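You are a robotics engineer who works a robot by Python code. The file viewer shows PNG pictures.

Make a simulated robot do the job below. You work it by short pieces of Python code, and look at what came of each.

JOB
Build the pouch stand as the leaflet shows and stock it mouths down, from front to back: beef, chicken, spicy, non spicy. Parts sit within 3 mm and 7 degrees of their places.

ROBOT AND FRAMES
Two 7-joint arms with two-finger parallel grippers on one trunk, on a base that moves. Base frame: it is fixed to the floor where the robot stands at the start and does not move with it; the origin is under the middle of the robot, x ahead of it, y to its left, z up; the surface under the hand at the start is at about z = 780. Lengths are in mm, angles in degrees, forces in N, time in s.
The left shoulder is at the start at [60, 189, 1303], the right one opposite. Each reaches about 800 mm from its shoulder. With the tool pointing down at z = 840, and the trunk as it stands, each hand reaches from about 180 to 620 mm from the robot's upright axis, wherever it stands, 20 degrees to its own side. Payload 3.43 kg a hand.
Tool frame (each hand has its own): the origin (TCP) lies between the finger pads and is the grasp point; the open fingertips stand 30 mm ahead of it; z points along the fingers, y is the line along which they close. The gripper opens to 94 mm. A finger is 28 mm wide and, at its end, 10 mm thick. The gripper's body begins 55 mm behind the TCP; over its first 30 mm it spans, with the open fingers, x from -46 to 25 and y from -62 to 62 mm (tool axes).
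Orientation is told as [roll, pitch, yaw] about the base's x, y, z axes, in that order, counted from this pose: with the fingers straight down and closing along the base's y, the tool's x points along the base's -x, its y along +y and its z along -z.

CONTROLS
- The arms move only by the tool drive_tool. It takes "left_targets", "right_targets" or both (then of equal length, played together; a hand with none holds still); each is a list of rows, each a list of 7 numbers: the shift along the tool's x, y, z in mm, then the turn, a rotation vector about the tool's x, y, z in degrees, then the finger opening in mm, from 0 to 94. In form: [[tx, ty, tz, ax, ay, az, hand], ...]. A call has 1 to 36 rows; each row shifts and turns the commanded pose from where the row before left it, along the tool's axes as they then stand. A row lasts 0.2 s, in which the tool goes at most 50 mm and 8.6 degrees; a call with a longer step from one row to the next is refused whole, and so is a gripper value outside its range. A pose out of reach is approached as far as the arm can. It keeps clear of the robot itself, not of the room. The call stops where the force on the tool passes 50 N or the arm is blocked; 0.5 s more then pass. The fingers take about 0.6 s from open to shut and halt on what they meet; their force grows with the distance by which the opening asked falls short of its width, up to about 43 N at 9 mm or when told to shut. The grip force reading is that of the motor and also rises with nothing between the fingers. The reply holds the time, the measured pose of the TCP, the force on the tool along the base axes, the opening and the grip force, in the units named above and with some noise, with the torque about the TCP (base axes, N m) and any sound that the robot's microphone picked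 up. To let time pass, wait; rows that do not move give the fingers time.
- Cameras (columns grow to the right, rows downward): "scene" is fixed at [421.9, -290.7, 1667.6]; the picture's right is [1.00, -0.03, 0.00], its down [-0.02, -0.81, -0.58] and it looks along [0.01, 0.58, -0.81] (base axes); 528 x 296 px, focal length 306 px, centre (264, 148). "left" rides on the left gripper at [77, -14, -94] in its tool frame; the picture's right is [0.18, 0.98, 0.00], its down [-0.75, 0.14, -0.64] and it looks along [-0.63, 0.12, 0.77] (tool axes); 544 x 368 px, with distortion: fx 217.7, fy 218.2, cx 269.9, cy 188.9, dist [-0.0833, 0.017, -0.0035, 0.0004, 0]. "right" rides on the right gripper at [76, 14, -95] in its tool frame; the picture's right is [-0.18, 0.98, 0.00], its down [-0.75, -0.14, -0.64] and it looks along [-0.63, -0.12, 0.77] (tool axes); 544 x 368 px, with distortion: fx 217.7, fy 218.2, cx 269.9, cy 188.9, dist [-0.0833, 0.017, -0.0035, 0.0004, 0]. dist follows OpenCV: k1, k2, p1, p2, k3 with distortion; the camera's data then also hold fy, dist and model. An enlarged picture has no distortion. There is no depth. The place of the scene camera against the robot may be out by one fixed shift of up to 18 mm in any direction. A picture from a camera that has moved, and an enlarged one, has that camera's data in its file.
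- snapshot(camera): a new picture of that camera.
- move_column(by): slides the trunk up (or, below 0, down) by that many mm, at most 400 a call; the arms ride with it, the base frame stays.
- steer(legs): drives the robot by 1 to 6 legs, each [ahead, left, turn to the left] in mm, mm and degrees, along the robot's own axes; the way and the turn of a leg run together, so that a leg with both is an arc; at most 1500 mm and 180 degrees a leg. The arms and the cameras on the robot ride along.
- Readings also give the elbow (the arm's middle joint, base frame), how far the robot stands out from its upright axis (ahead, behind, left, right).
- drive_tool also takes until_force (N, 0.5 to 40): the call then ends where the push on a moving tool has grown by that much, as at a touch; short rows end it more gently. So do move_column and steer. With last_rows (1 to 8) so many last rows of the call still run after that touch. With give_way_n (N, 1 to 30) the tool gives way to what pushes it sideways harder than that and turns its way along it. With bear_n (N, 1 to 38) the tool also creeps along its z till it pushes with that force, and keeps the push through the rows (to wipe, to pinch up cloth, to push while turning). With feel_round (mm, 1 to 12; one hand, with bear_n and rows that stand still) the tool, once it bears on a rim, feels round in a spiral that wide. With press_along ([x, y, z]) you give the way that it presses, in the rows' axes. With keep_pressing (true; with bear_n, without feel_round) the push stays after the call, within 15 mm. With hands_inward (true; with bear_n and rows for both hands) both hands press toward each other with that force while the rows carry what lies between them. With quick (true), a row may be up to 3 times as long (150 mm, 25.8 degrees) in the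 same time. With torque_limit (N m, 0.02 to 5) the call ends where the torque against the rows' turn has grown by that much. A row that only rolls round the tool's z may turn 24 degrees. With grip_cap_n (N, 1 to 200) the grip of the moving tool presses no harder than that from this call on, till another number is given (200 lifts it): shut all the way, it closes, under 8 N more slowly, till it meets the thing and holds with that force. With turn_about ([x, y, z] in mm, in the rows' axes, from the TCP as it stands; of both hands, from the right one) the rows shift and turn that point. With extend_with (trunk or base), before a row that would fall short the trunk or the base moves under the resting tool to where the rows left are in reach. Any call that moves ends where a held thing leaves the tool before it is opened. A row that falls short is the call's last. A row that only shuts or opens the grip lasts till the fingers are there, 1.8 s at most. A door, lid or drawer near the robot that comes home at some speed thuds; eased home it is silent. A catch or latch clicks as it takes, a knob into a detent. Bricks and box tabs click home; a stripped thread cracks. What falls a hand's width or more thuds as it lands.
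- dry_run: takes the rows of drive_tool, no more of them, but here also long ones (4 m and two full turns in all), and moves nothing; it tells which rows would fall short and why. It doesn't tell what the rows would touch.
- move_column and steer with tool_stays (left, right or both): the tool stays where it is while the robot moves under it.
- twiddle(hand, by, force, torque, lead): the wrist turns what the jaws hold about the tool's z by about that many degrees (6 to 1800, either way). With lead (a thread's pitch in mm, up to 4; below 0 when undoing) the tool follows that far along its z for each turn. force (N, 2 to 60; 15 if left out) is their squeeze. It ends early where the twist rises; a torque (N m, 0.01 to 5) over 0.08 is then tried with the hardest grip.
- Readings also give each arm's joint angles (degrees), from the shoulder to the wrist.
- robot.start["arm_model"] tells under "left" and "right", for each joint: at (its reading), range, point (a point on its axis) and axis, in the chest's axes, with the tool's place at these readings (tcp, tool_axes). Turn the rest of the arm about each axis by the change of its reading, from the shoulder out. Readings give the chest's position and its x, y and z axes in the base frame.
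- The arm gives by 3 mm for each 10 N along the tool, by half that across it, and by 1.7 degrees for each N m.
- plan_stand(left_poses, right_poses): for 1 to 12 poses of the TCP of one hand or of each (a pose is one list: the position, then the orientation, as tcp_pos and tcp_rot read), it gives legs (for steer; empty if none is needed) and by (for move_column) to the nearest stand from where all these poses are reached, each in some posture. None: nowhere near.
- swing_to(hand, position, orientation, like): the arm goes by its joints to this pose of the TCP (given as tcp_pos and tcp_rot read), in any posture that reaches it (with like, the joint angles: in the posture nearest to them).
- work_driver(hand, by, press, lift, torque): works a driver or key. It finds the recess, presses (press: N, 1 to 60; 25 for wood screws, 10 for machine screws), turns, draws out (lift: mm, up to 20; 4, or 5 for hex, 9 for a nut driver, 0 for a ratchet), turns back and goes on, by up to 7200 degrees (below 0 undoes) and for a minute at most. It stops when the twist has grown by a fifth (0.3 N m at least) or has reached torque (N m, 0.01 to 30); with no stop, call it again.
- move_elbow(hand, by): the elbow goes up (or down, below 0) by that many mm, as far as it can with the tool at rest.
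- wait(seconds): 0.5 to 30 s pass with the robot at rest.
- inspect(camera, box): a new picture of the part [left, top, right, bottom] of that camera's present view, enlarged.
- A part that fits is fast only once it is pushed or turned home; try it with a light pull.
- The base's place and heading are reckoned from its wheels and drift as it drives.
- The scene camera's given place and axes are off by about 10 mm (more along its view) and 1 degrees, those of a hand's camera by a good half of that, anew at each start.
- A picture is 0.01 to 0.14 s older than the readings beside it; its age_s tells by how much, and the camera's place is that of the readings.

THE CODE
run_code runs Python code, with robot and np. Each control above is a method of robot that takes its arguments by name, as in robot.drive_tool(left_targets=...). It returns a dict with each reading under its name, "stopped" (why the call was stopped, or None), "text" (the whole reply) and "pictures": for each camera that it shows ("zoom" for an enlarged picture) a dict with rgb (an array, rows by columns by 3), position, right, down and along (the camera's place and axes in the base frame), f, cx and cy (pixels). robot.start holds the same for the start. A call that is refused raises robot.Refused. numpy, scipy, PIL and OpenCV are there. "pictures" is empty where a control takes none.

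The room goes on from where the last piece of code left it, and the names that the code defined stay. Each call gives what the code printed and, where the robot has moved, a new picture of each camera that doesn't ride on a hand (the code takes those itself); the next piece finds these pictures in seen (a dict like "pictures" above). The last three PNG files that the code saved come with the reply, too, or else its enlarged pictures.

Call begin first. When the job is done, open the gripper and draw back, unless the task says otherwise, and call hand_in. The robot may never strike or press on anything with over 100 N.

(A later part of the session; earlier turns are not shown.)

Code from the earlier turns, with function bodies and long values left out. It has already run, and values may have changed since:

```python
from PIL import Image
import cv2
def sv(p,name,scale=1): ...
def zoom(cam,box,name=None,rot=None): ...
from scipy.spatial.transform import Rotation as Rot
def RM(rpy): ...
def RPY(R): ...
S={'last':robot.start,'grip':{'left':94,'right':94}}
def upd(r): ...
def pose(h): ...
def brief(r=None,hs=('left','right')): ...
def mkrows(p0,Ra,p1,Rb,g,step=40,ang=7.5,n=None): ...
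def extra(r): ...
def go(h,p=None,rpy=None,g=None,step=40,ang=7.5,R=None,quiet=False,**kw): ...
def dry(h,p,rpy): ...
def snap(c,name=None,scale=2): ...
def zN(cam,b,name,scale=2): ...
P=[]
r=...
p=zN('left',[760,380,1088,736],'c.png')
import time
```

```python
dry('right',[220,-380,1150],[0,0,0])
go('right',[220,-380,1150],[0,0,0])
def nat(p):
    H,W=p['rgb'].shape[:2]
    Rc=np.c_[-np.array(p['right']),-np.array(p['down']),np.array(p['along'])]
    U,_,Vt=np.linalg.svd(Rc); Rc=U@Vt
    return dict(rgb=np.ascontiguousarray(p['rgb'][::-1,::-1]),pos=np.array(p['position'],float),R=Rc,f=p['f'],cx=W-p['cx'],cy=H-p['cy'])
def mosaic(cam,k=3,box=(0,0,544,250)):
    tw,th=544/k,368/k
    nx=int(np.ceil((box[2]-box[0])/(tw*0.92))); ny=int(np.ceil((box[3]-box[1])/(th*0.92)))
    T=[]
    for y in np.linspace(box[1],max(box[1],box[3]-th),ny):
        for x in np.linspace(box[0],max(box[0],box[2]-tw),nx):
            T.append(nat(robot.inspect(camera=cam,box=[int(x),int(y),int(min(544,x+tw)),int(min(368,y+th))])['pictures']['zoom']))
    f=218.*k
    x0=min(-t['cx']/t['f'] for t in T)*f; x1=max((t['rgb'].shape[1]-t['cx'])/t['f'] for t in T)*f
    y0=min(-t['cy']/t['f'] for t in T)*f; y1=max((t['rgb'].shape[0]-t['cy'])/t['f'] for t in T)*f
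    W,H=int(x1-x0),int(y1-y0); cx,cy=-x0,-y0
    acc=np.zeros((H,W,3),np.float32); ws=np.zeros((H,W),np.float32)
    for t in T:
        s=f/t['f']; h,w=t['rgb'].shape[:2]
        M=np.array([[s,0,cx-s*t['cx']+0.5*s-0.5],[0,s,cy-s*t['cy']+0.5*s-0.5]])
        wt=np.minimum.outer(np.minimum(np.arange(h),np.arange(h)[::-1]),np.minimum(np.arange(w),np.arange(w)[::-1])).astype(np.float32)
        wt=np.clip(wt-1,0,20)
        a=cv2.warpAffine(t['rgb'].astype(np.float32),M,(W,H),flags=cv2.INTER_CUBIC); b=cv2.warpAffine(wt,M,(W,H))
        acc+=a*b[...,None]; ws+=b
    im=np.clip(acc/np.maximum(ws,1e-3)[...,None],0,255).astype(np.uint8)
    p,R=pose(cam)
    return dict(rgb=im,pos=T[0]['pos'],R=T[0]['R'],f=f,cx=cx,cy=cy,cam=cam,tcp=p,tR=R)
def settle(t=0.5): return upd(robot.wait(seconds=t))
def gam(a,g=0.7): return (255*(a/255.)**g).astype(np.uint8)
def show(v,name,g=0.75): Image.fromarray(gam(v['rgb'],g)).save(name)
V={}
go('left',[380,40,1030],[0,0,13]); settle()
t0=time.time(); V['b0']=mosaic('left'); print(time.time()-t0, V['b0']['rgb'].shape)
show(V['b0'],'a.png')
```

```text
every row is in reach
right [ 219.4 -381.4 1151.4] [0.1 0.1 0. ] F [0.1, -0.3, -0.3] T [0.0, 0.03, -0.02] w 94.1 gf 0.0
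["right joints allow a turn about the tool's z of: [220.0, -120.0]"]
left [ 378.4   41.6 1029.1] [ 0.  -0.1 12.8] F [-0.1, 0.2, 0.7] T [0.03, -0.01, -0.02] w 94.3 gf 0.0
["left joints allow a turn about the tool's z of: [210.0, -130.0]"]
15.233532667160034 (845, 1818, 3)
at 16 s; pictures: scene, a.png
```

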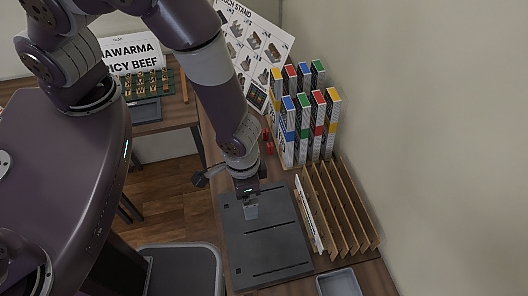

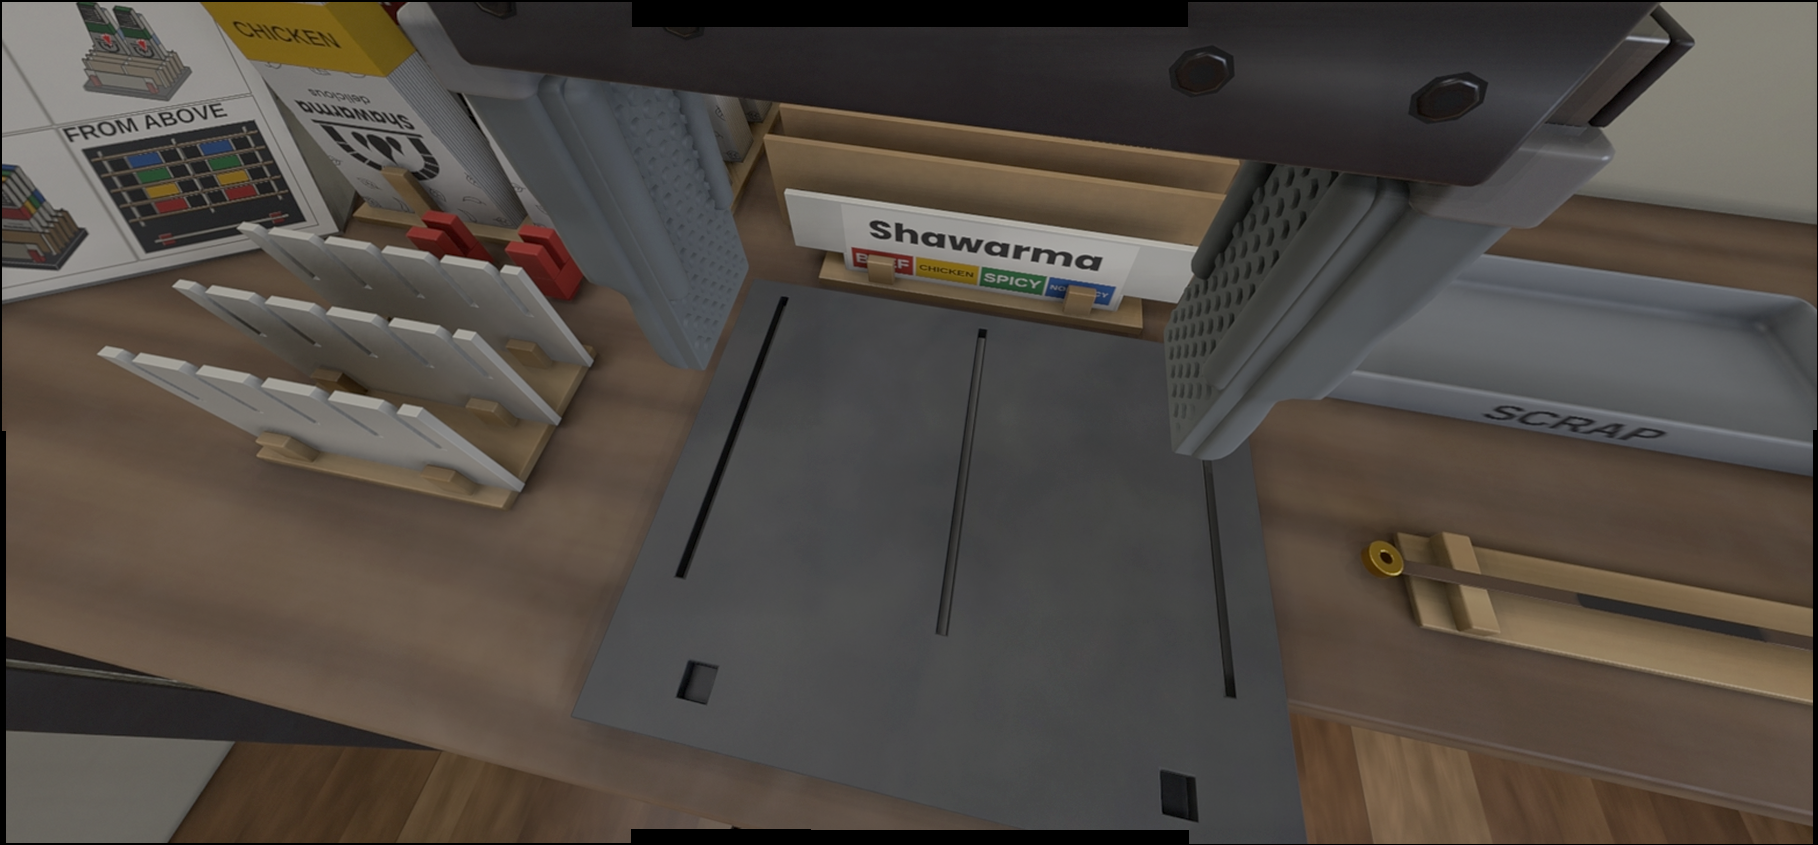

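```python
go('left',[420,60,1020],[0,0,100]); settle(); V['b1']=mosaic('left'); show(V['b1'],'a.png')
go('left',[420,60,1020],[0,0,13],quiet=True)
go('left',[420,30,1020],[0,0,-77]); settle(); V['b2']=mosaic('left'); show(V['b2'],'b.png')
go('left',[420,40,960],[0,0,-30],quiet=True)
go('left',[420,40,940],[0,-12,13]); settle(); V['b3']=mosaic('left'); show(V['b3'],'c.png')
```

```text
left [ 419.7   58.2 1019.9] [ -0.4   0.  100.2] F [-0.1, -0.8, 0.4] T [0.0, 0.0, -0.01] w 94.3 gf 0.0
["left joints allow a turn about the tool's z of: [290.0, -50.0]"]
["left joints allow a turn about the tool's z of: [200.0, -140.0]"]
left [ 420.4   29.  1020.8] [  0.1   0.  -76.9] F [0.0, 0.5, 0.2] T [0.01, 0.03, -0.03] w 94.3 gf 0.0
["left joints allow a turn about the tool's z of: [120.0, -220.0]"]
["left joints allow a turn about the tool's z of: [160.0, -180.0]"]
left [418.5  41.2 939. ] [  0.  -12.1  13. ] F [-1.1, 0.7, 0.6] T [0.02, 0.02, -0.01] w 94.3 gf 0.1
["left joints allow a turn about the tool's z of: [340.0, -110.0]"]
at 29 s; pictures: scene, a.png, b.png, c.png
```

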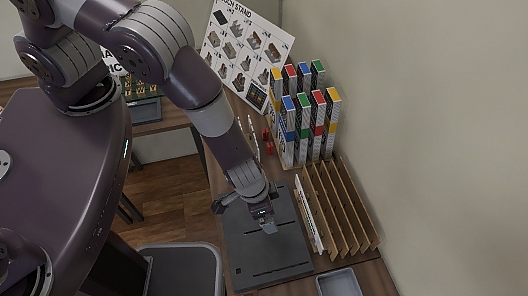

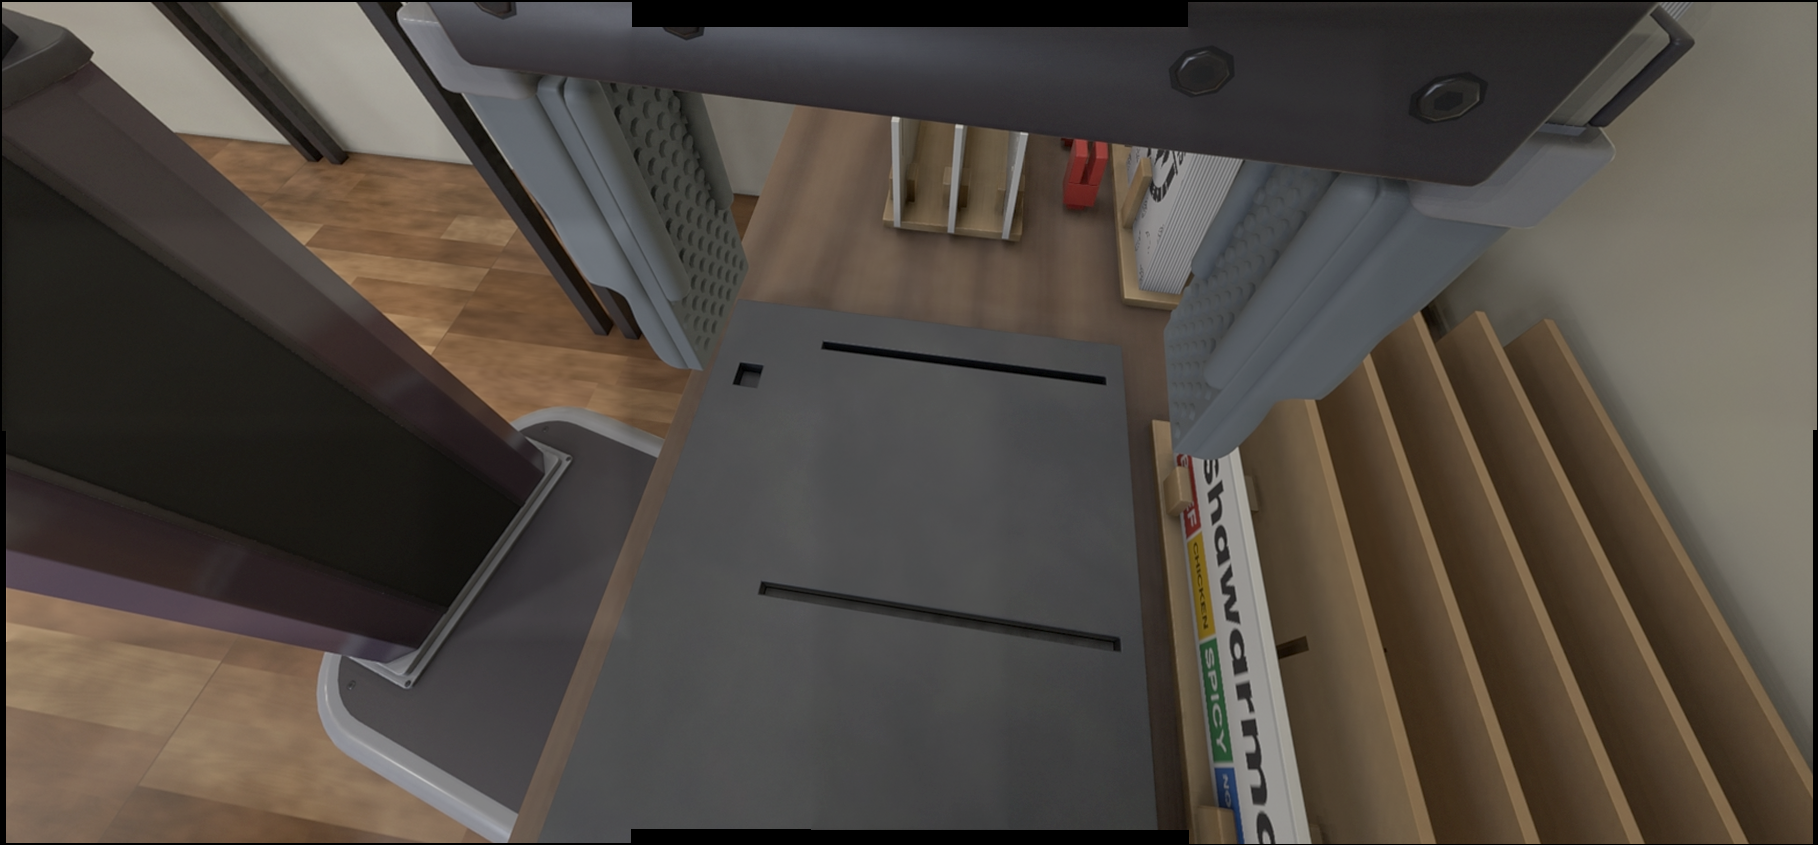

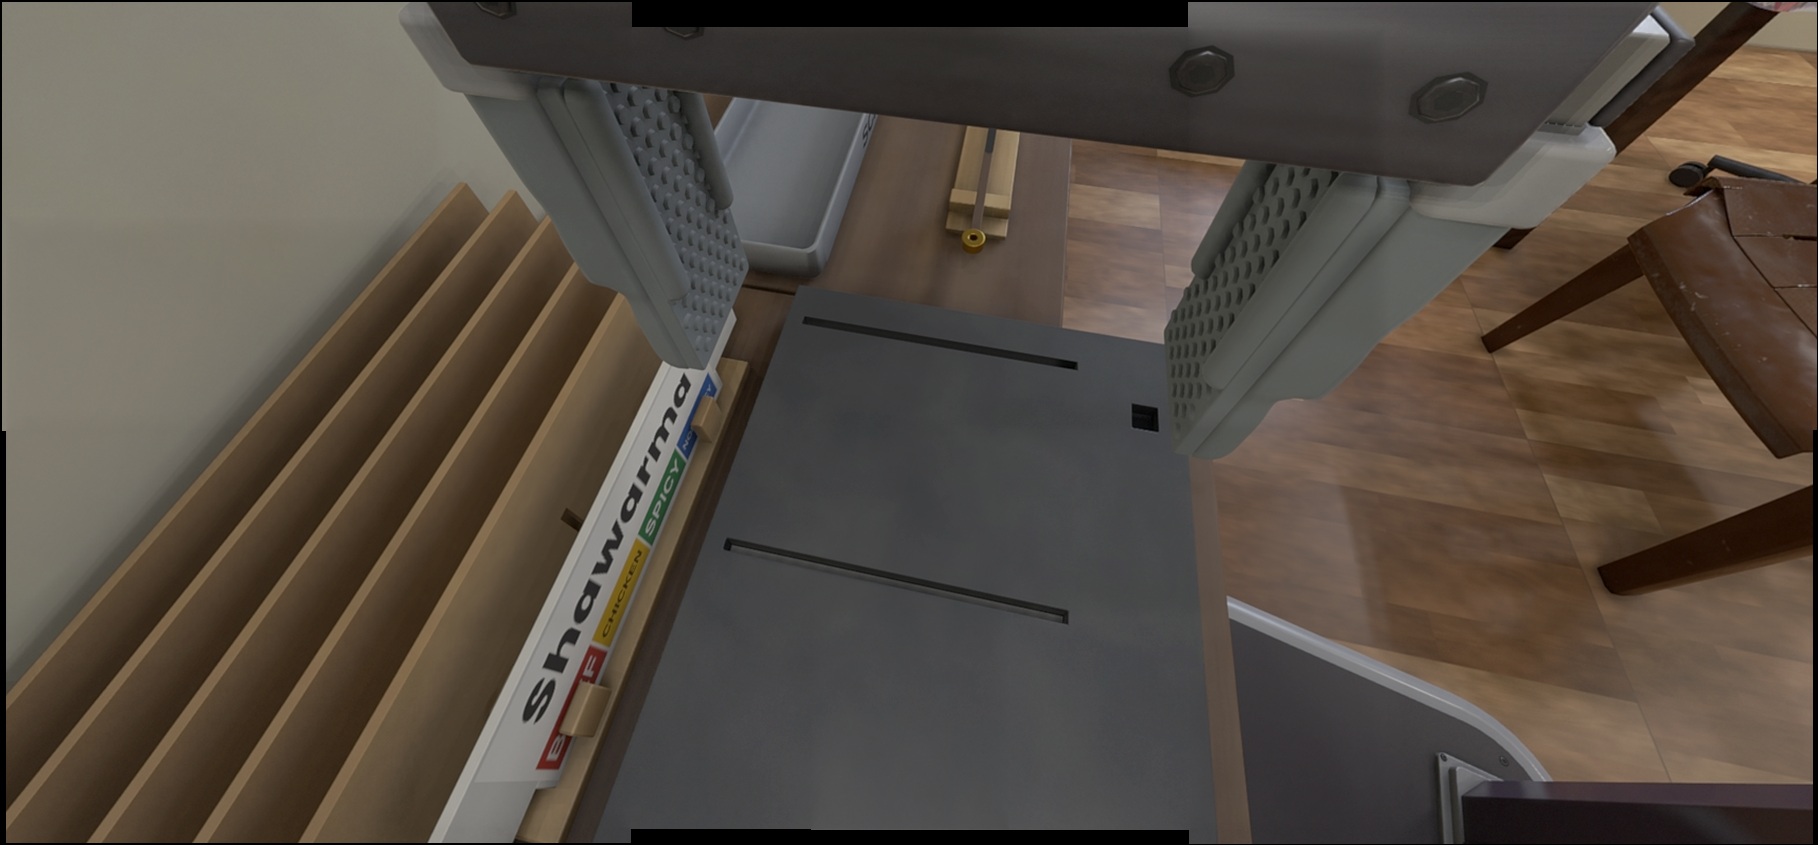

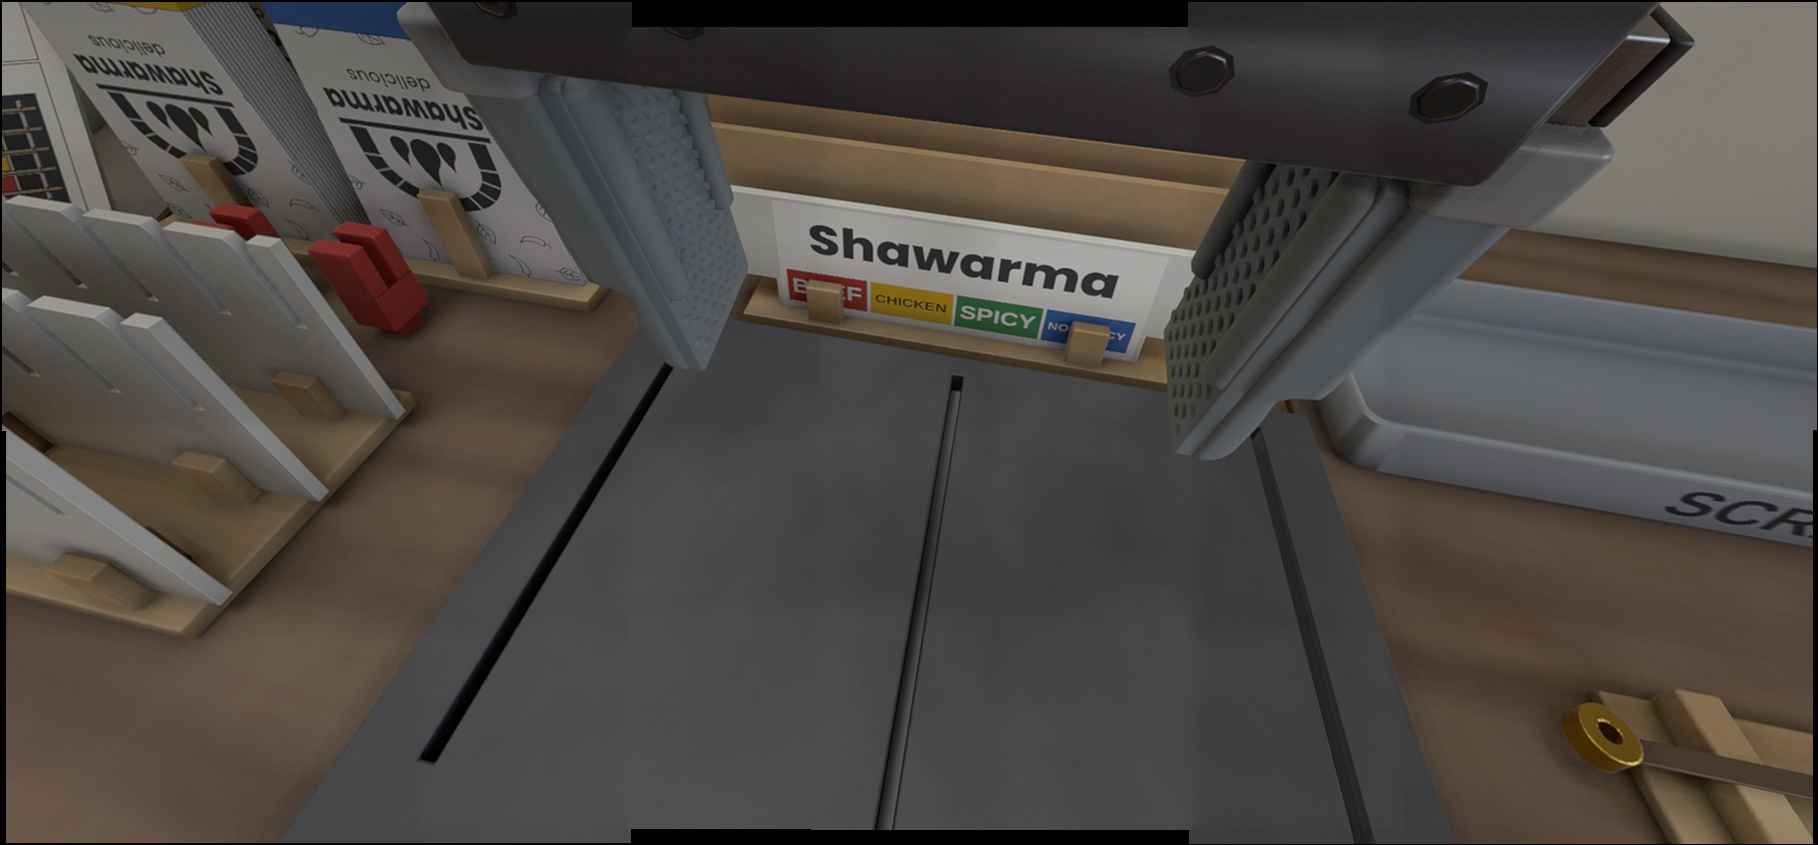

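```python
go('left',[400,20,900],[0,10,45]); settle(); V['b4']=mosaic('left'); show(V['b4'],'a.png')
go('left',[430,40,1100],[10,-5,-20]); settle(); V['b5']=mosaic('left'); show(V['b5'],'b.png')
```

```text
left [400.9  19.7 900.1] [ 0.1  9.6 44.9] F [-0.9, -0.5, -0.3] T [-0.01, -0.01, 0.0] w 94.3 gf 0.1
["left joints allow a turn about the tool's z of: [220.0, -140.0]"]
left [ 428.4   41.9 1100.5] [  9.9  -5.1 -19.9] F [0.9, -0.3, -0.1] T [-0.02, -0.01, 0.0] w 94.3 gf 0.1
["left joints allow a turn about the tool's z of: [200.0, -150.0]"]
at 35 s; pictures: scene, a.png, b.png
```

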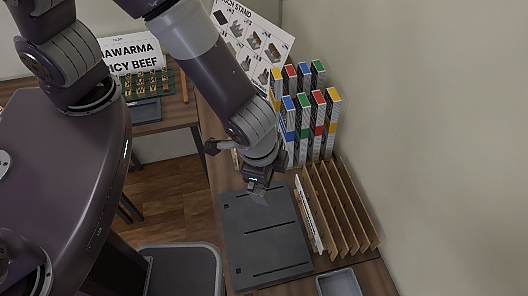

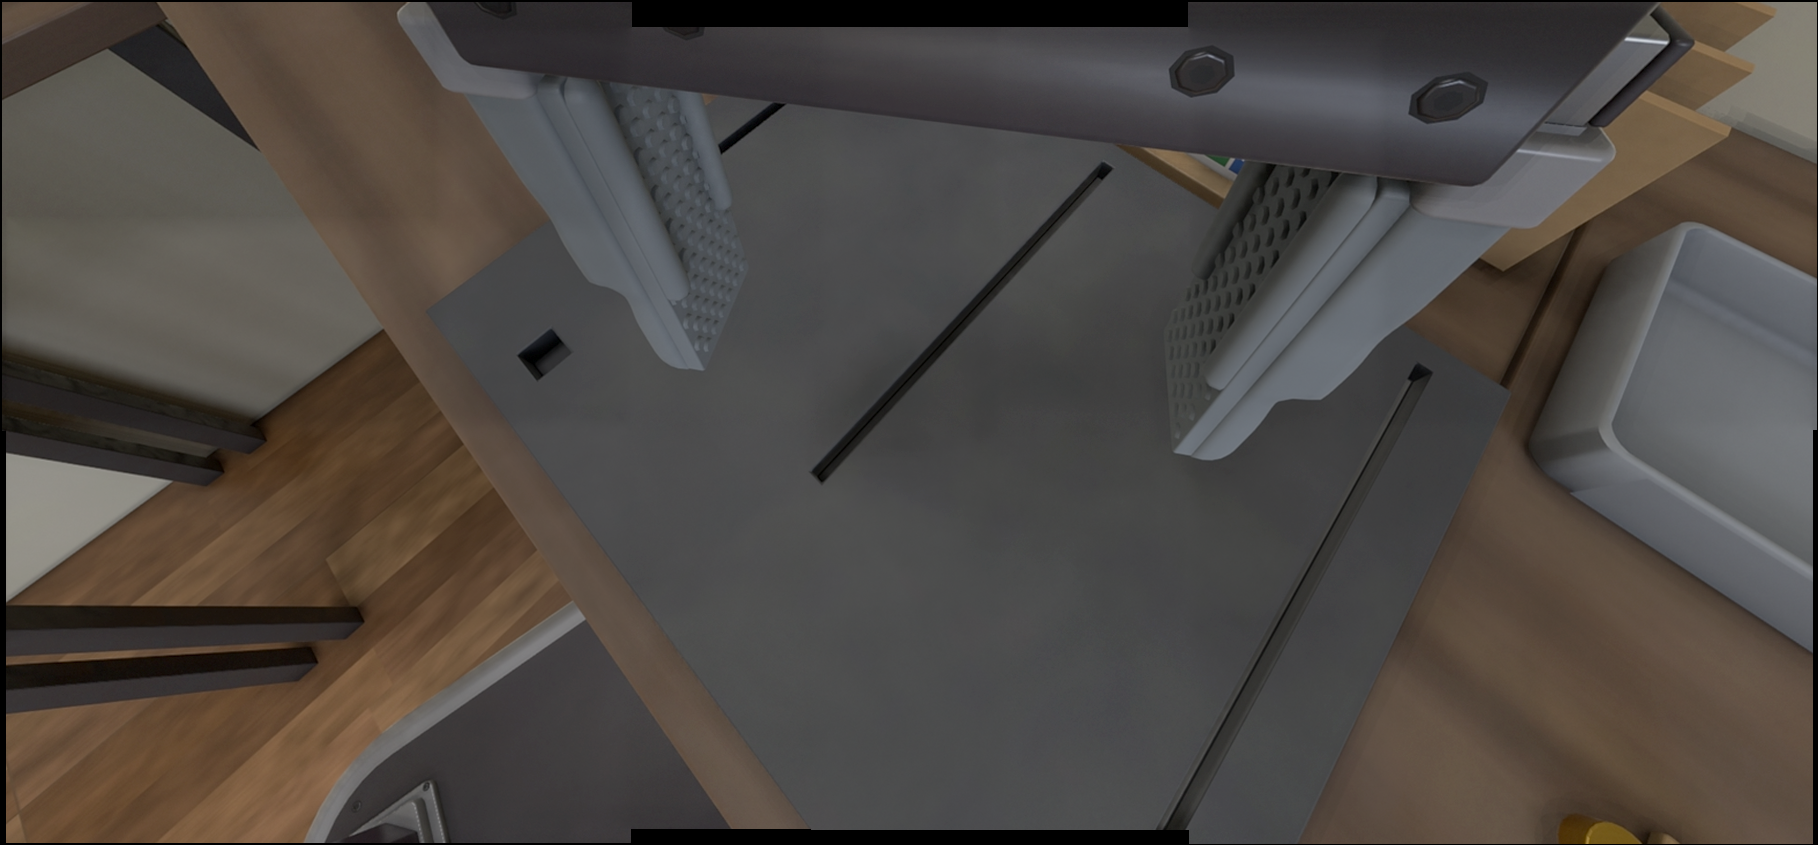

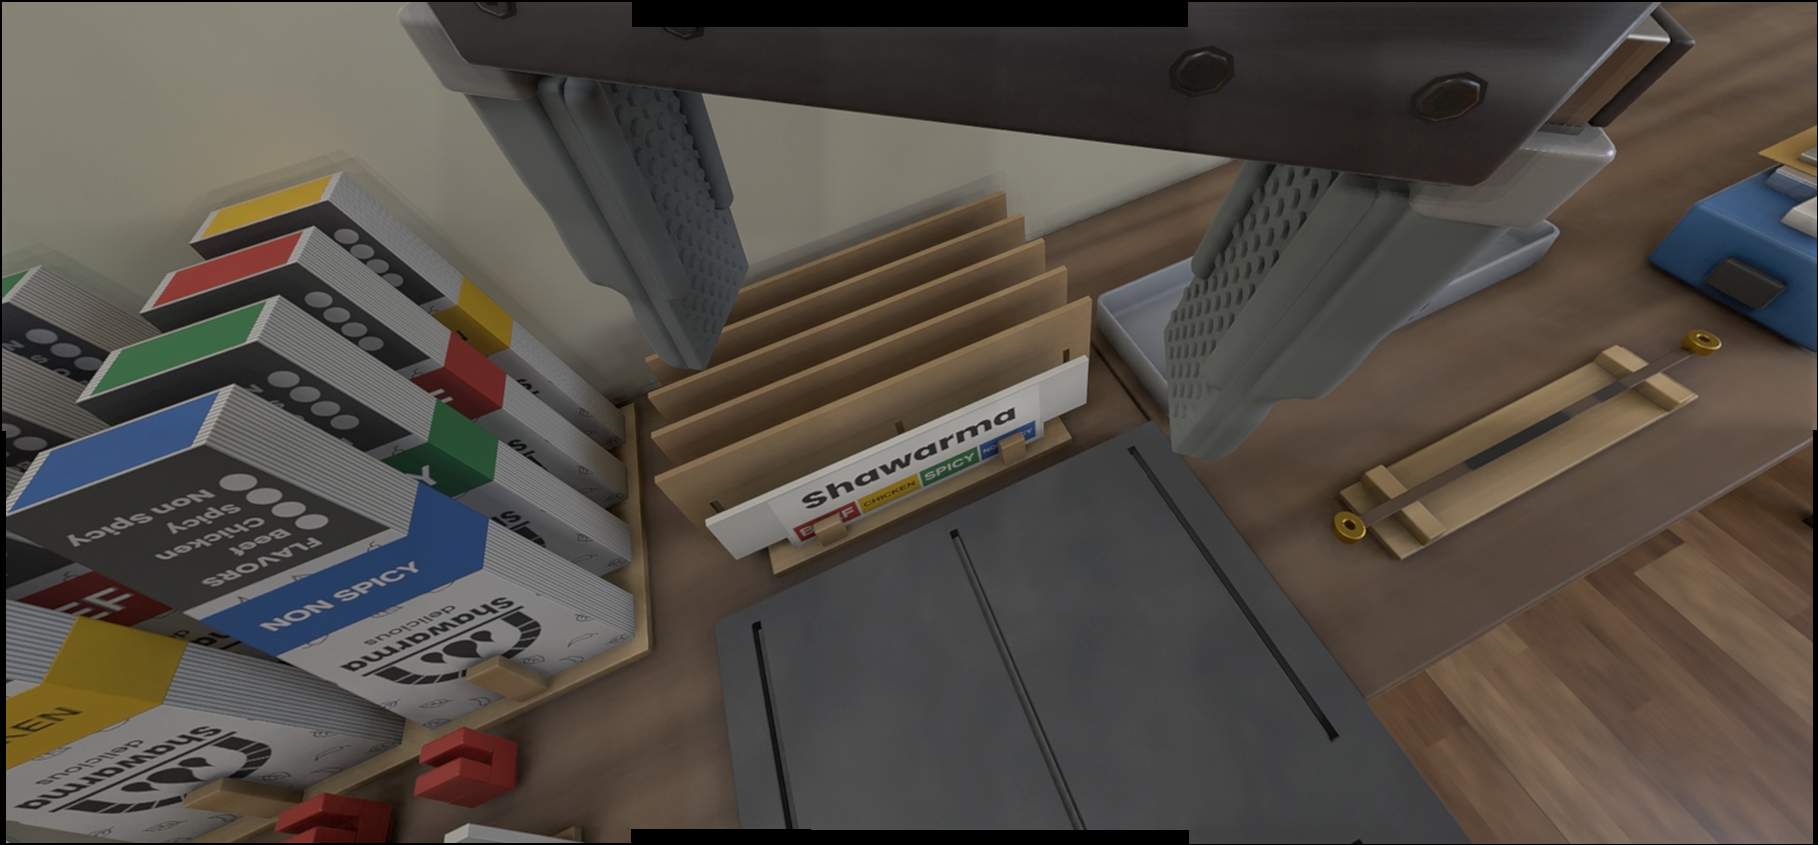

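```python
from scipy.optimize import least_squares
CAL={'left':np.zeros(7),'right':np.zeros(7)}
def cam(v,c=None):
    c=CAL[v['cam']] if c is None else c
    return v['pos']+v['R']@c[:3], v['R']@Rot.from_rotvec(np.radians(c[3:6])).as_matrix(), v['f']*(1+c[6]/100)
def proj(v,X,c=None):
    p,R,f=cam(v,c); Y=(np.asarray(X,float)-p)@R
    return np.stack([v['cx']+f*Y[...,0]/Y[...,2],v['cy']+f*Y[...,1]/Y[...,2]],-1)
def ray(v,uv,c=None):
    p,R,f=cam(v,c); d=R@np.array([(uv[0]-v['cx'])/f,(uv[1]-v['cy'])/f,1]); return p,d/np.linalg.norm(d)
def onz(v,uv,z):
    p,d=ray(v,uv); return p+d*(z-p[2])/d[2]
def tri(obs,c=None,pr=False):
    A=np.zeros((3,3));b=np.zeros(3)
    for k,uv in obs:
        p,d=ray(V[k],uv,c); M=np.eye(3)-np.outer(d,d); A+=M;b+=M@p
    X=np.linalg.solve(A,b)
    if pr: print(np.round(X,1),[np.round(proj(V[k],X,c)-uv,1).tolist() for k,uv in obs])
    return X
OBS={
'LF':[('b0',(680,577.5)),('b1',(822.5,345.5)),('b3',(426,764))],
'LB':[('b0',(784,297)),('b1',(1106,381)),('b5',(757,622))],
'MF':[('b0',(942,635)),('b1',(760,588)),('b2',(1068,617.5)),('b4',(815.5,479))],
'MB':[('b0',(982.5,329.5)),('b1',(1120,645)),('b2',(725.5,544)),('b3',(957.5,376)),('b4',(1107.5,165)),('b5',(953.5,530))],
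'RF':[('b0',(1231,697.5)),('b2',(1077,365.5)),('b5',(1334.5,739))],
'RB':[('b2',(803.5,320)),('b4',(1425,367.5)),('b5',(1131,447.5))],
'HL':[('b0',(697.5,681.5)),('b1',(748,375)),('b4',(545,354))],
'HR':[('b0',(1178.5,795.5)),('b2',(1145.5,417.5))],
'cFL':[('b0',(571,716)),('b4',(425,312))],
'cBR':[('b2',(798,286)),('b4',(1512,392)),('b5',(1152,422)),('b3',(1308,417))],
'cBL':[('b0',(751,279)),('b1',(1121,345)),('b5',(715,624))],
}
def BA(OBS,h='left',prior=(5,5,5,.6,.6,.6,.3)):
    names=list(OBS); X0=np.array([tri(OBS[n]) for n in names])
    def res(x):
        c=x[:7];X=x[7:].reshape(-1,3);r=[c/np.array(prior)]
        for n,Xi in zip(names,X):
            for k,uv in OBS[n]: r.append(proj(V[k],Xi,c if V[k]['cam']==h else None)-uv)
        return np.concatenate(r)
    s=least_squares(res,np.r_[CAL[h],X0.ravel()],loss='soft_l1',f_scale=1.5)
    cov=np.linalg.inv(s.jac.T@s.jac)
    print('cal',np.round(s.x[:7],2),'sd',np.round(np.sqrt(np.diag(cov))[:7],2),'rms',np.sqrt(np.mean(s.fun[7:]**2)))
    return s.x[:7],dict(zip(names,s.x[7:].reshape(-1,3)))
c,PT=BA(OBS); CAL['left']=c
for n in OBS: print(n,end=' '); tri(OBS[n],pr=True)
```

```text
cal [-3.76 -7.84  3.58  0.43 -0.31  0.1  -0.08] sd [0.76 0.77 0.95 0.13 0.18 0.11 0.25] rms 0.8186337257472829
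LF [333.2 136.9 806.4] [[-0.8, 0.1], [-0.4, 0.7], [0.7, -1.6]]
LB [479.2 171.  805.6] [[0.1, -0.4], [0.4, 0.1], [0.2, 0.9]]
MF [358.9  24.2 804.9] [[-2.3, -0.3], [0.3, -0.2], [0.4, -1.7], [1.3, 1.0]]
MB [505.2  58.  804.5] [[-1.3, -0.9], [0.8, -0.7], [-0.0, -1.7], [1.4, 0.9], [0.6, 0.1], [-0.1, 1.7]]
RF [385.5 -89.9 803.4] [[-1.6, -0.8], [-0.4, -0.3], [1.6, 0.5]]
RB [532.5 -56.2 802.6] [[-0.1, 0.3], [2.2, 0.3], [-0.2, 0.6]]
HL [305.6 107.2 808.1] [[-0.4, -1.1], [0.0, 0.6], [-1.0, 0.8]]
HR [346.9 -75.6 803.7] [[-0.8, 0.5], [-0.4, -0.7]]
cFL [276.9 145.4 808.4] [[0.0, -0.8], [-0.4, 0.7]]
cBR [546.6 -75.1 802.6] [[0.8, 0.5], [0.0, -1.0], [-0.1, -1.0], [0.0, 0.8]]
cBL [482.9 195.4 805.1] [[1.2, -0.1], [0.0, -0.2], [-0.9, 1.0]]
at 35 s; pictures: none, as the robot has not moved
```

```python
TH=13.1; C0=np.array([432.0,41.1])
def W(u,v,z,th=None,C=None):
    th=np.radians(TH if th is None else th); C=C0 if C is None else C
    return np.array([C[0]+u*np.cos(th)-v*np.sin(th),C[1]+u*np.sin(th)+v*np.cos(th),z])
def UV(X):
    th=np.radians(TH); d=np.asarray(X)[:2]-C0
    return np.array([d[0]*np.cos(th)+d[1]*np.sin(th),-d[0]*np.sin(th)+d[1]*np.cos(th),X[2]])
go('left',W(-100,60,900),[0,0,13],g=0)
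TT=[]
for u,v in [(-100,60),(-100,-70),(50,-70),(50,70)]:
    go('left',W(u,v,870),[0,0,13],quiet=True)
    go('left',W(u,v,848),[0,0,13],quiet=True)
    r=go('left',W(u,v,825),[0,0,13],step=1.2,until_force=2.5)
    r=settle(); brief(r,['left']); TT.append(r['left_tcp_pos']+[r['left_ft_force'][2]])
    go('left',W(u,v,870),[0,0,13],quiet=True)
print(np.array(TT))
```

```text
left [322.4  75.9 899.5] [-0.2  0.1 12.9] F [0.2, 0.4, 0.5] T [0.01, 0.0, 0.01] w 0.0 gf 32.9
["left joints allow a turn about the tool's z of: [360.0, -300.0]"]
["left joints allow a turn about the tool's z of: [360.0, -300.0]"]
["left joints allow a turn about the tool's z of: [360.0, -300.0]"]
left [320.8  76.8 832.6] [-0.1  0.  13. ] F [-0.4, 0.6, 0.4] T [-0.01, 0.01, -0.01] w 0.0 gf 32.9
STOPPED: stopped in row 17 (left hand): the force on the tool changed by as much as was asked; the commanded pose now lies on the row's line, as far along as the tool got
["left joints allow a turn about the tool's z of: [360.0, -300.0]", "stopped in row 17 (left hand): the force on the tool changed by as much as was asked; the commanded pose now lies on the row's line, as far along as the tool got"]
left [320.8  76.7 832.7] [-0.1  0.  13. ] F [-1.0, -0.7, 0.3] T [-0.01, 0.0, -0.02] w 0.0 gf 32.4
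["left joints allow a turn about the tool's z of: [360.0, -300.0]"]
["left joints allow a turn about the tool's z of: [230.0, -120.0]"]
["left joints allow a turn about the tool's z of: [230.0, -130.0]"]
left [351.1 -49.8 832.8] [-0.1  0.2 13.1] F [0.9, 0.1, -0.5] T [-0.03, 0.0, 0.01] w 0.0 gf 33.2
STOPPED: stopped in row 17 (left hand): the force on the tool changed by as much as was asked; the commanded pose now lies on the row's line, as far along as the tool got
["left joints allow a turn about the tool's z of: [230.0, -130.0]", "stopped in row 17 (left hand): the force on the tool changed by as much as was asked; the commanded pose now lies on the row's line, as far along as the tool got"]
left [351.4 -49.8 830. ] [-0.1  0.2 13.1] F [0.4, 0.7, 0.3] T [-0.02, -0.03, 0.02] w 0.0 gf 33.5
["left joints allow a turn about the tool's z of: [230.0, -120.0]"]
["left joints allow a turn about the tool's z of: [210.0, -130.0]"]
["left joints allow a turn about the tool's z of: [210.0, -130.0]"]
left [495.7 -15.4 832.1] [ 0.   0.2 12.9] F [0.5, -0.2, 0.5] T [0.01, 0.0, 0.03] w 0.0 gf 33.1
STOPPED: stopped in row 15 (left hand): the force on the tool changed by as much as was asked; the commanded pose now lies on the row's line, as far along as the tool got
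["left joints allow a turn about the tool's z of: [210.0, -130.0]", "stopped in row 15 (left hand): the force on the tool changed by as much as was asked; the commanded pose now lies on the row's line, as far along as the tool got"]
left [496.3 -16.8 831.9] [ 0.   0.2 12.9] F [-0.2, 0.3, 0.0] T [-0.02, -0.01, 0.01] w 0.0 gf 32.4
["left joints allow a turn about the tool's z of: [210.0, -130.0]"]
["left joints allow a turn about the tool's z of: [190.0, -150.0]"]
["left joints allow a turn about the tool's z of: [190.0, -150.0]"]
left [466.2 120.4 831.9] [ 0.3  0.1 13.3] F [0.9, -0.2, -0.5] T [0.02, -0.01, 0.0] w 0.0 gf 32.6
STOPPED: stopped in row 17 (left hand): the force on the tool changed by as much as was asked; the commanded pose now lies on the row's line, as far along as the tool got
["left joints allow a turn about the tool's z of: [190.0, -150.0]", "stopped in row 17 (left hand): the force on the tool changed by as much as was asked; the commanded pose now lies on the row's line, as far along as the tool got"]
left [466.3 120.8 832. ] [ 0.2  0.1 13.3] F [0.2, -0.5, 0.0] T [0.01, 0.03, -0.01] w 0.0 gf 33.2
["left joints allow a turn about the tool's z of: [190.0, -150.0]"]
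[[ 3.208e+02  7.670e+01  8.327e+02  3.000e-01]
 [ 3.514e+02 -4.980e+01  8.300e+02  3.000e-01]
 [ 4.963e+02 -1.680e+01  8.319e+02  0.000e+00]
 [ 4.663e+02  1.208e+02  8.320e+02  0.000e+00]]
at 65 s; pictures: scene
```

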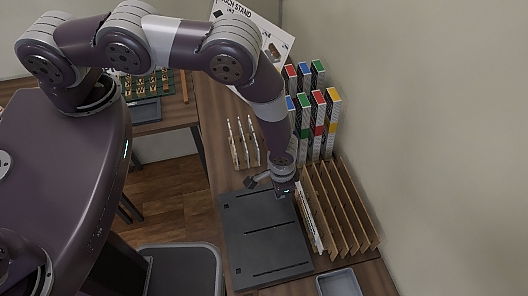

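```python
def extra(r):
    keys=('t:','left_','right_','trunk travel','robot x','stands out','chest ','left joints allow','right joints allow','stopped in')
    return [l for l in r['text'].split('\n') if l.strip() and not l.startswith(keys)]
print(S['last']['text'])
def rel(h,d=(0,0,0),w=(0,0,0),g=None,n=1,still=0,**kw):
    # d,w in base axes, relative to the commanded pose
    p,R=pose(h)
    if g is None: g=S['grip'][h]
    S['grip'][h]=g
    Rb=Rot.from_rotvec(np.radians(w)).as_matrix()@R
    rows=mkrows(p,R,p+np.array(d,float),Rb,g,n=n)+[[0,0,0,0,0,0,g]]*still
    r=upd(robot.drive_tool(**{h+'_targets':rows},**kw))
    e=extra(r)
    if e: print(e)
    return r
go('left',W(50,70,836),[0,0,13])
for i in range(9):
    r=rel('left',(0,0,-1),still=3); brief(r,['left'])
    if r['left_ft_force'][2]>7: break
print(r['text'])
go('left',W(50,70,860),[0,0,13])
```

```text
t: 64.7
left_tcp_pos: [464.0, 121.5, 870.2]
left_tcp_rot: [0.2, -0.2, 12.9]
left_ft_force: [-0.6, -0.1, 0.1]
left_torque: [-0.02, -0.03, 0.03]
left_gripper_width: 0.0
left_gripper_force: 32.5
left_joint angles: [-9.4, 76.7, 3.5, 87.4, -0.3, 12.3, 22.5]
left_elbow: [372.3, 139.4, 1333.8]
right_tcp_pos: [218.7, -382.0, 1152.4]
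right_tcp_rot: [0.1, 0.1, 0.0]
right_ft_force: [0.2, 0.0, -0.5]
right_torque: [-0.01, -0.01, 0.02]
right_gripper_width: 94.1
right_gripper_force: 0.0
right_joint angles: [50.6, -0.3, 27.5, 127.8, -0.1, 25.0, -50.4]
right_elbow: [126.2, -267.1, 1586.5]
left joints allow a turn about the tool's z of: [190.0, -150.0]
trunk travel left (down, up): [-876.0, 114.0]
robot x, y, heading: [-1.6, -3.0, -0.1]
stands out: [513.0, 230.0, 263.0, 444.0]
chest position: [0.1, -1.3, 1303.3]
chest axes: [[1.0, 0.0, -0.0008], [0.0, 1.0, 0.0009], [0.0008, -0.0009, 1.0]]
left [465.3 121.  836.5] [-0.3  0.1 13.3] F [-0.4, 0.5, -0.1] T [-0.04, -0.01, 0.0] w 0.0 gf 32.9
left [464.8 119.1 835.5] [-0.3  0.1 13.3] F [-0.4, 0.3, 0.4] T [0.02, -0.01, 0.0] w 0.0 gf 32.8
left [464.9 119.5 833.4] [-0.3  0.1 13.3] F [0.4, -0.1, 0.3] T [-0.01, -0.04, 0.02] w 0.0 gf 33.2
left [464.9 120.5 831.9] [-0.3  0.1 13.3] F [0.8, 0.6, -0.3] T [-0.01, 0.01, 0.03] w 0.0 gf 33.6
left [465.4 119.5 832.4] [-0.3  0.  13.3] F [-0.7, -1.6, 1.7] T [-0.01, -0.05, -0.01] w 0.0 gf 32.9
left [465.4 119.5 832.4] [-0.3  0.  13.3] F [-0.6, -1.0, 5.0] T [-0.02, -0.01, 0.01] w 0.0 gf 33.0
left [465.4 119.5 832.4] [-0.3  0.  13.3] F [-0.6, -1.1, 7.1] T [0.02, -0.03, 0.02] w 0.0 gf 32.3
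t: 71.0
left_tcp_pos: [465.4, 119.5, 832.4]
left_tcp_rot: [-0.3, 0.0, 13.3]
left_ft_force: [-0.6, -1.1, 7.1]
left_mean force: [-1.23, -0.68, 7.83]
left_torque: [0.02, -0.03, 0.02]
left_gripper_width: 0.0
left_gripper_force: 32.3
left_joint angles: [-9.4, 83.7, 3.4, 80.5, 1.7, 12.3, 21.0]
left_elbow: [373.3, 134.9, 1293.3]
right_tcp_pos: [218.3, -382.0, 1152.7]
right_tcp_rot: [0.1, 0.1, 0.0]
right_ft_force: [0.2, 0.7, -0.2]
right_mean force: [0.04, -0.13, -0.07]
right_torque: [0.01, 0.03, 0.0]
right_gripper_width: 94.1
right_gripper_force: 0.0
right_joint angles: [50.5, -0.2, 27.5, 127.7, -0.2, 25.0, -50.3]
right_elbow: [125.6, -268.9, 1586.4]
left joints allow a turn about the tool's z of: [190.0, -150.0]
trunk travel left (down, up): [-876.0, 114.0]
robot x, y, heading: [-1.6, -3.0, -0.1]
stands out: [514.0, 230.0, 263.0, 444.0]
chest position: [1.2, -0.3, 1303.9]
chest axes: [[1.0, 0.0, -0.0006], [0.0, 1.0, 0.001], [0.0006, -0.001, 1.0]]
left [463.9 122.1 857.9] [-0.3  0.  12.7] F [-0.3, -0.3, -0.2] T [0.02, -0.04, 0.02] w 0.0 gf 33.2
at 72 s; pictures: scene
```

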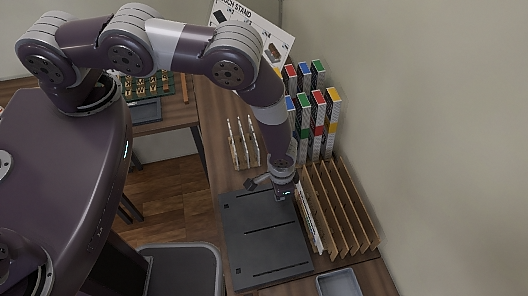

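```python
go('left',W(40,20,880),[0,0,13],g=94)
def zv(h,box):
    v=nat(robot.inspect(camera=h,box=[int(b) for b in box])['pictures']['zoom']); v['cam']=h
    v['tcp'],v['tR']=pose(h); return v
def rawpix(h,X):
    # approximate raw pixel of a world point for the present pose
    p,R=pose(h); m=MOUNT[h]
    v=dict(pos=p+R@m[0],R=R@m[1],f=1.,cx=0,cy=0,cam=h)
    x,y=-proj(v,X); r2=x*x+y*y; k=1-0.0833*r2+0.017*r2*r2
    return np.array([269.9+217.7*x*k,188.9+218.2*y*k])
MOUNT={}
ms=[(v['tR'].T@(v['pos']-v['tcp']),v['tR'].T@v['R']) for v in V.values()]
for m in ms: print(np.round(m[0],2),np.round(Rot.from_matrix(m[1]).as_rotvec(degrees=True),2))
MOUNT['left']=(np.mean([m[0] for m in ms],0),Rot.from_matrix([m[1] for m in ms]).mean().as_matrix())
def zat(h,X,k=6):
    c=rawpix(h,X); w,hh=544/k,368/k
    x0=np.clip(c[0]-w/2,0,544-w); y0=np.clip(c[1]-hh/2,0,368-hh)
    return zv(h,[x0,y0,x0+w,y0+hh])
X=PT['MB'].copy(); X[2]=802.4
c=rawpix('left',X); box=[c[0]-45,c[1]-30,c[0]+45,c[1]+31]
ref=zv('left',box); show(ref,'a.png')
g0=cv2.cvtColor(ref['rgb'],cv2.COLOR_RGB2GRAY).astype(np.float32)
c0=proj(ref,X); print(c0)
def track(g0,c0,v,s=50):
    g=cv2.cvtColor(v['rgb'],cv2.COLOR_RGB2GRAY).astype(np.float32)
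    x,y=int(c0[0]),int(c0[1]); T=g0[y-s:y+s,x-s:x+s]
    m=cv2.matchTemplate(g,T,cv2.TM_CCOEFF_NORMED); _,mx,_,(a,b)=cv2.minMaxLoc(m)
    da=0.5*(m[b,a-1]-m[b,a+1])/(m[b,a-1]-2*m[b,a]+m[b,a+1]); db=0.5*(m[b-1,a]-m[b+1,a])/(m[b-1,a]-2*m[b,a]+m[b+1,a])
    return np.array([c0[0]+a+da-(x-s),c0[1]+b+db-(y-s)])
Xr=onz(ref,c0,802.4); p0=pose('left')[0]
for i,d in enumerate([(0,0,0),(0,0,0),(0,1,0),(0,1,0),(0,1,0),(0,1,0),(0,-1,0),(0,-1,0),(0,-1,0),(0,-1,0),(1,0,0),(1,0,0),(-2,0,0)]):
    r=rel('left',d,still=2); v=zv('left',box); c1=track(g0,c0,v)
    true=Xr-onz(ref,c1,802.4)
    print(d,'reading',np.round(pose('left')[0]-p0,1),r['left_tcp_rot'],'campos',np.round(v['pos']-ref['pos'],1),'image',np.round(true[:2],2))
```

```text
left [468.2  68.6 878.4] [ 0.3  0.  13.3] F [0.3, 0.5, 0.2] T [0.0, -0.01, 0.01] w 93.7 gf 0.1
[ 76.33 -16.67 -94.23] [ 29.07 -34.61 -96.03]
[ 77.18 -15.69 -94.49] [ 28.88 -34.88 -96.06]
[ 77.87 -15.92 -93.86] [ 28.94 -34.93 -96.08]
[ 75.32 -15.8  -93.81] [ 28.94 -35.08 -96.02]
[ 77.02 -13.78 -94.32] [ 29.09 -34.77 -96.12]
[ 75.84 -16.03 -93.49] [ 28.96 -34.97 -96.15]
[277.59128996 185.0593976 ]
(0, 0, 0) reading [-0.1 -0.1  0. ] [0.3, 0.0, 13.3] campos [-0.2 -0.1  0.1] image [-0.11 -0.2 ]
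(0, 0, 0) reading [-0.2 -0.2  0. ] [0.3, 0.0, 13.3] campos [-0.2 -0.2  0.1] image [-0.17 -0.26]
(0, 1, 0) reading [0.3 1.6 0.9] [0.3, 0.0, 13.3] campos [ 0.6  0.1 -1. ] image [-0.11  1.1 ]
(0, 1, 0) reading [0.2 1.8 1. ] [0.3, 0.0, 13.3] campos [ 0.5  0.2 -0.9] image [-0.09  1.29]
(0, 1, 0) reading [0.1 2.1 0.6] [0.3, 0.0, 13.3] campos [0.9 1.9 0.3] image [-0.16  2.6 ]
(0, 1, 0) reading [-2.2  3.4  1.9] [0.3, 0.0, 13.3] campos [-0.9  3.9  1.4] image [-1.12  3.95]
(0, -1, 0) reading [-2.3  3.6 -0.1] [0.3, 0.0, 13.3] campos [-1.4  3.1  0.6] image [-1.65  2.98]
(0, -1, 0) reading [-2.5  1.6  0.7] [0.3, 0.0, 13.3] campos [-1.   0.7  0.7] image [-1.16  1.79]
(0, -1, 0) reading [-2.3  2.   0.1] [0.3, -0.1, 13.3] campos [-1.1  0.5  1. ] image [-1.14  1.02]
(0, -1, 0) reading [0.2 0.6 1.4] [0.3, 0.0, 13.3] campos [ 0.3 -0.1  0.7] image [-0.11  0.26]
(1, 0, 0) reading [0.2 0.6 1.4] [0.3, 0.0, 13.3] campos [ 0.3 -0.1  0.7] image [-0.08  0.32]
(1, 0, 0) reading [ 0.4 -1.1  0.1] [0.3, 0.0, 13.3] campos [ 0.8 -0.6  1.2] image [ 0.87 -0.48]
(-2, 0, 0) reading [-0.5 -0.6  0.6] [0.3, 0.0, 13.3] campos [-0.7  0.9 -0.7] image [-1.58  0.04]
at 82 s; pictures: scene, a.png
```

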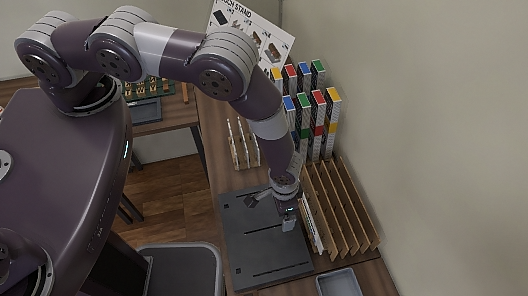

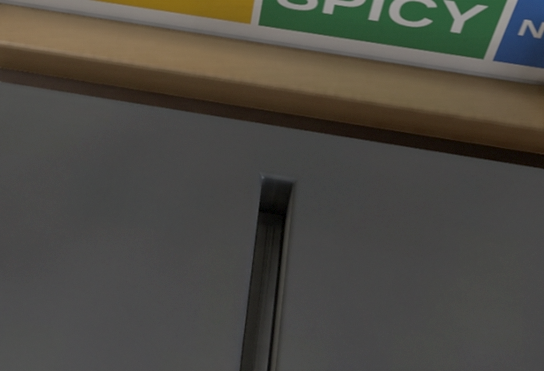

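```python
go('left',W(-10,10,900),[0,0,13])
F={}
def grip(h,g,n=4,**kw):
    S['grip'][h]=g
    r=upd(robot.drive_tool(**{h+'_targets':[[0,0,0,0,0,0,g]]*n},**kw)); e=extra(r)
    if e: print(e)
    return r
ims=[]
for g in [94,50,16]:
    r=grip('left',g); r=settle()
    v=mosaic('left',k=4,box=(150,90,400,200)); v['w']=r['left_gripper_width']; F[g]=v; print(v['w'],v['rgb'].shape,v['f'],v['cx'],v['cy'])
    show(v,'f%d.png'%g,0.6)
```

```text
left [420.2  50.1 899.1] [ 0.   0.2 12.8] F [-0.2, 0.1, 0.1] T [-0.06, 0.01, 0.02] w 93.7 gf 0.0
93.7 (460, 1041, 3) 872.0 542.929638036077 49.084374628109025
50.0 (460, 1041, 3) 872.0 542.929638036077 49.084374628109025
15.4 (460, 1041, 3) 872.0 542.929638036077 49.084374628109025
at 87 s; pictures: scene, f94.png, f50.png, f16.png
```

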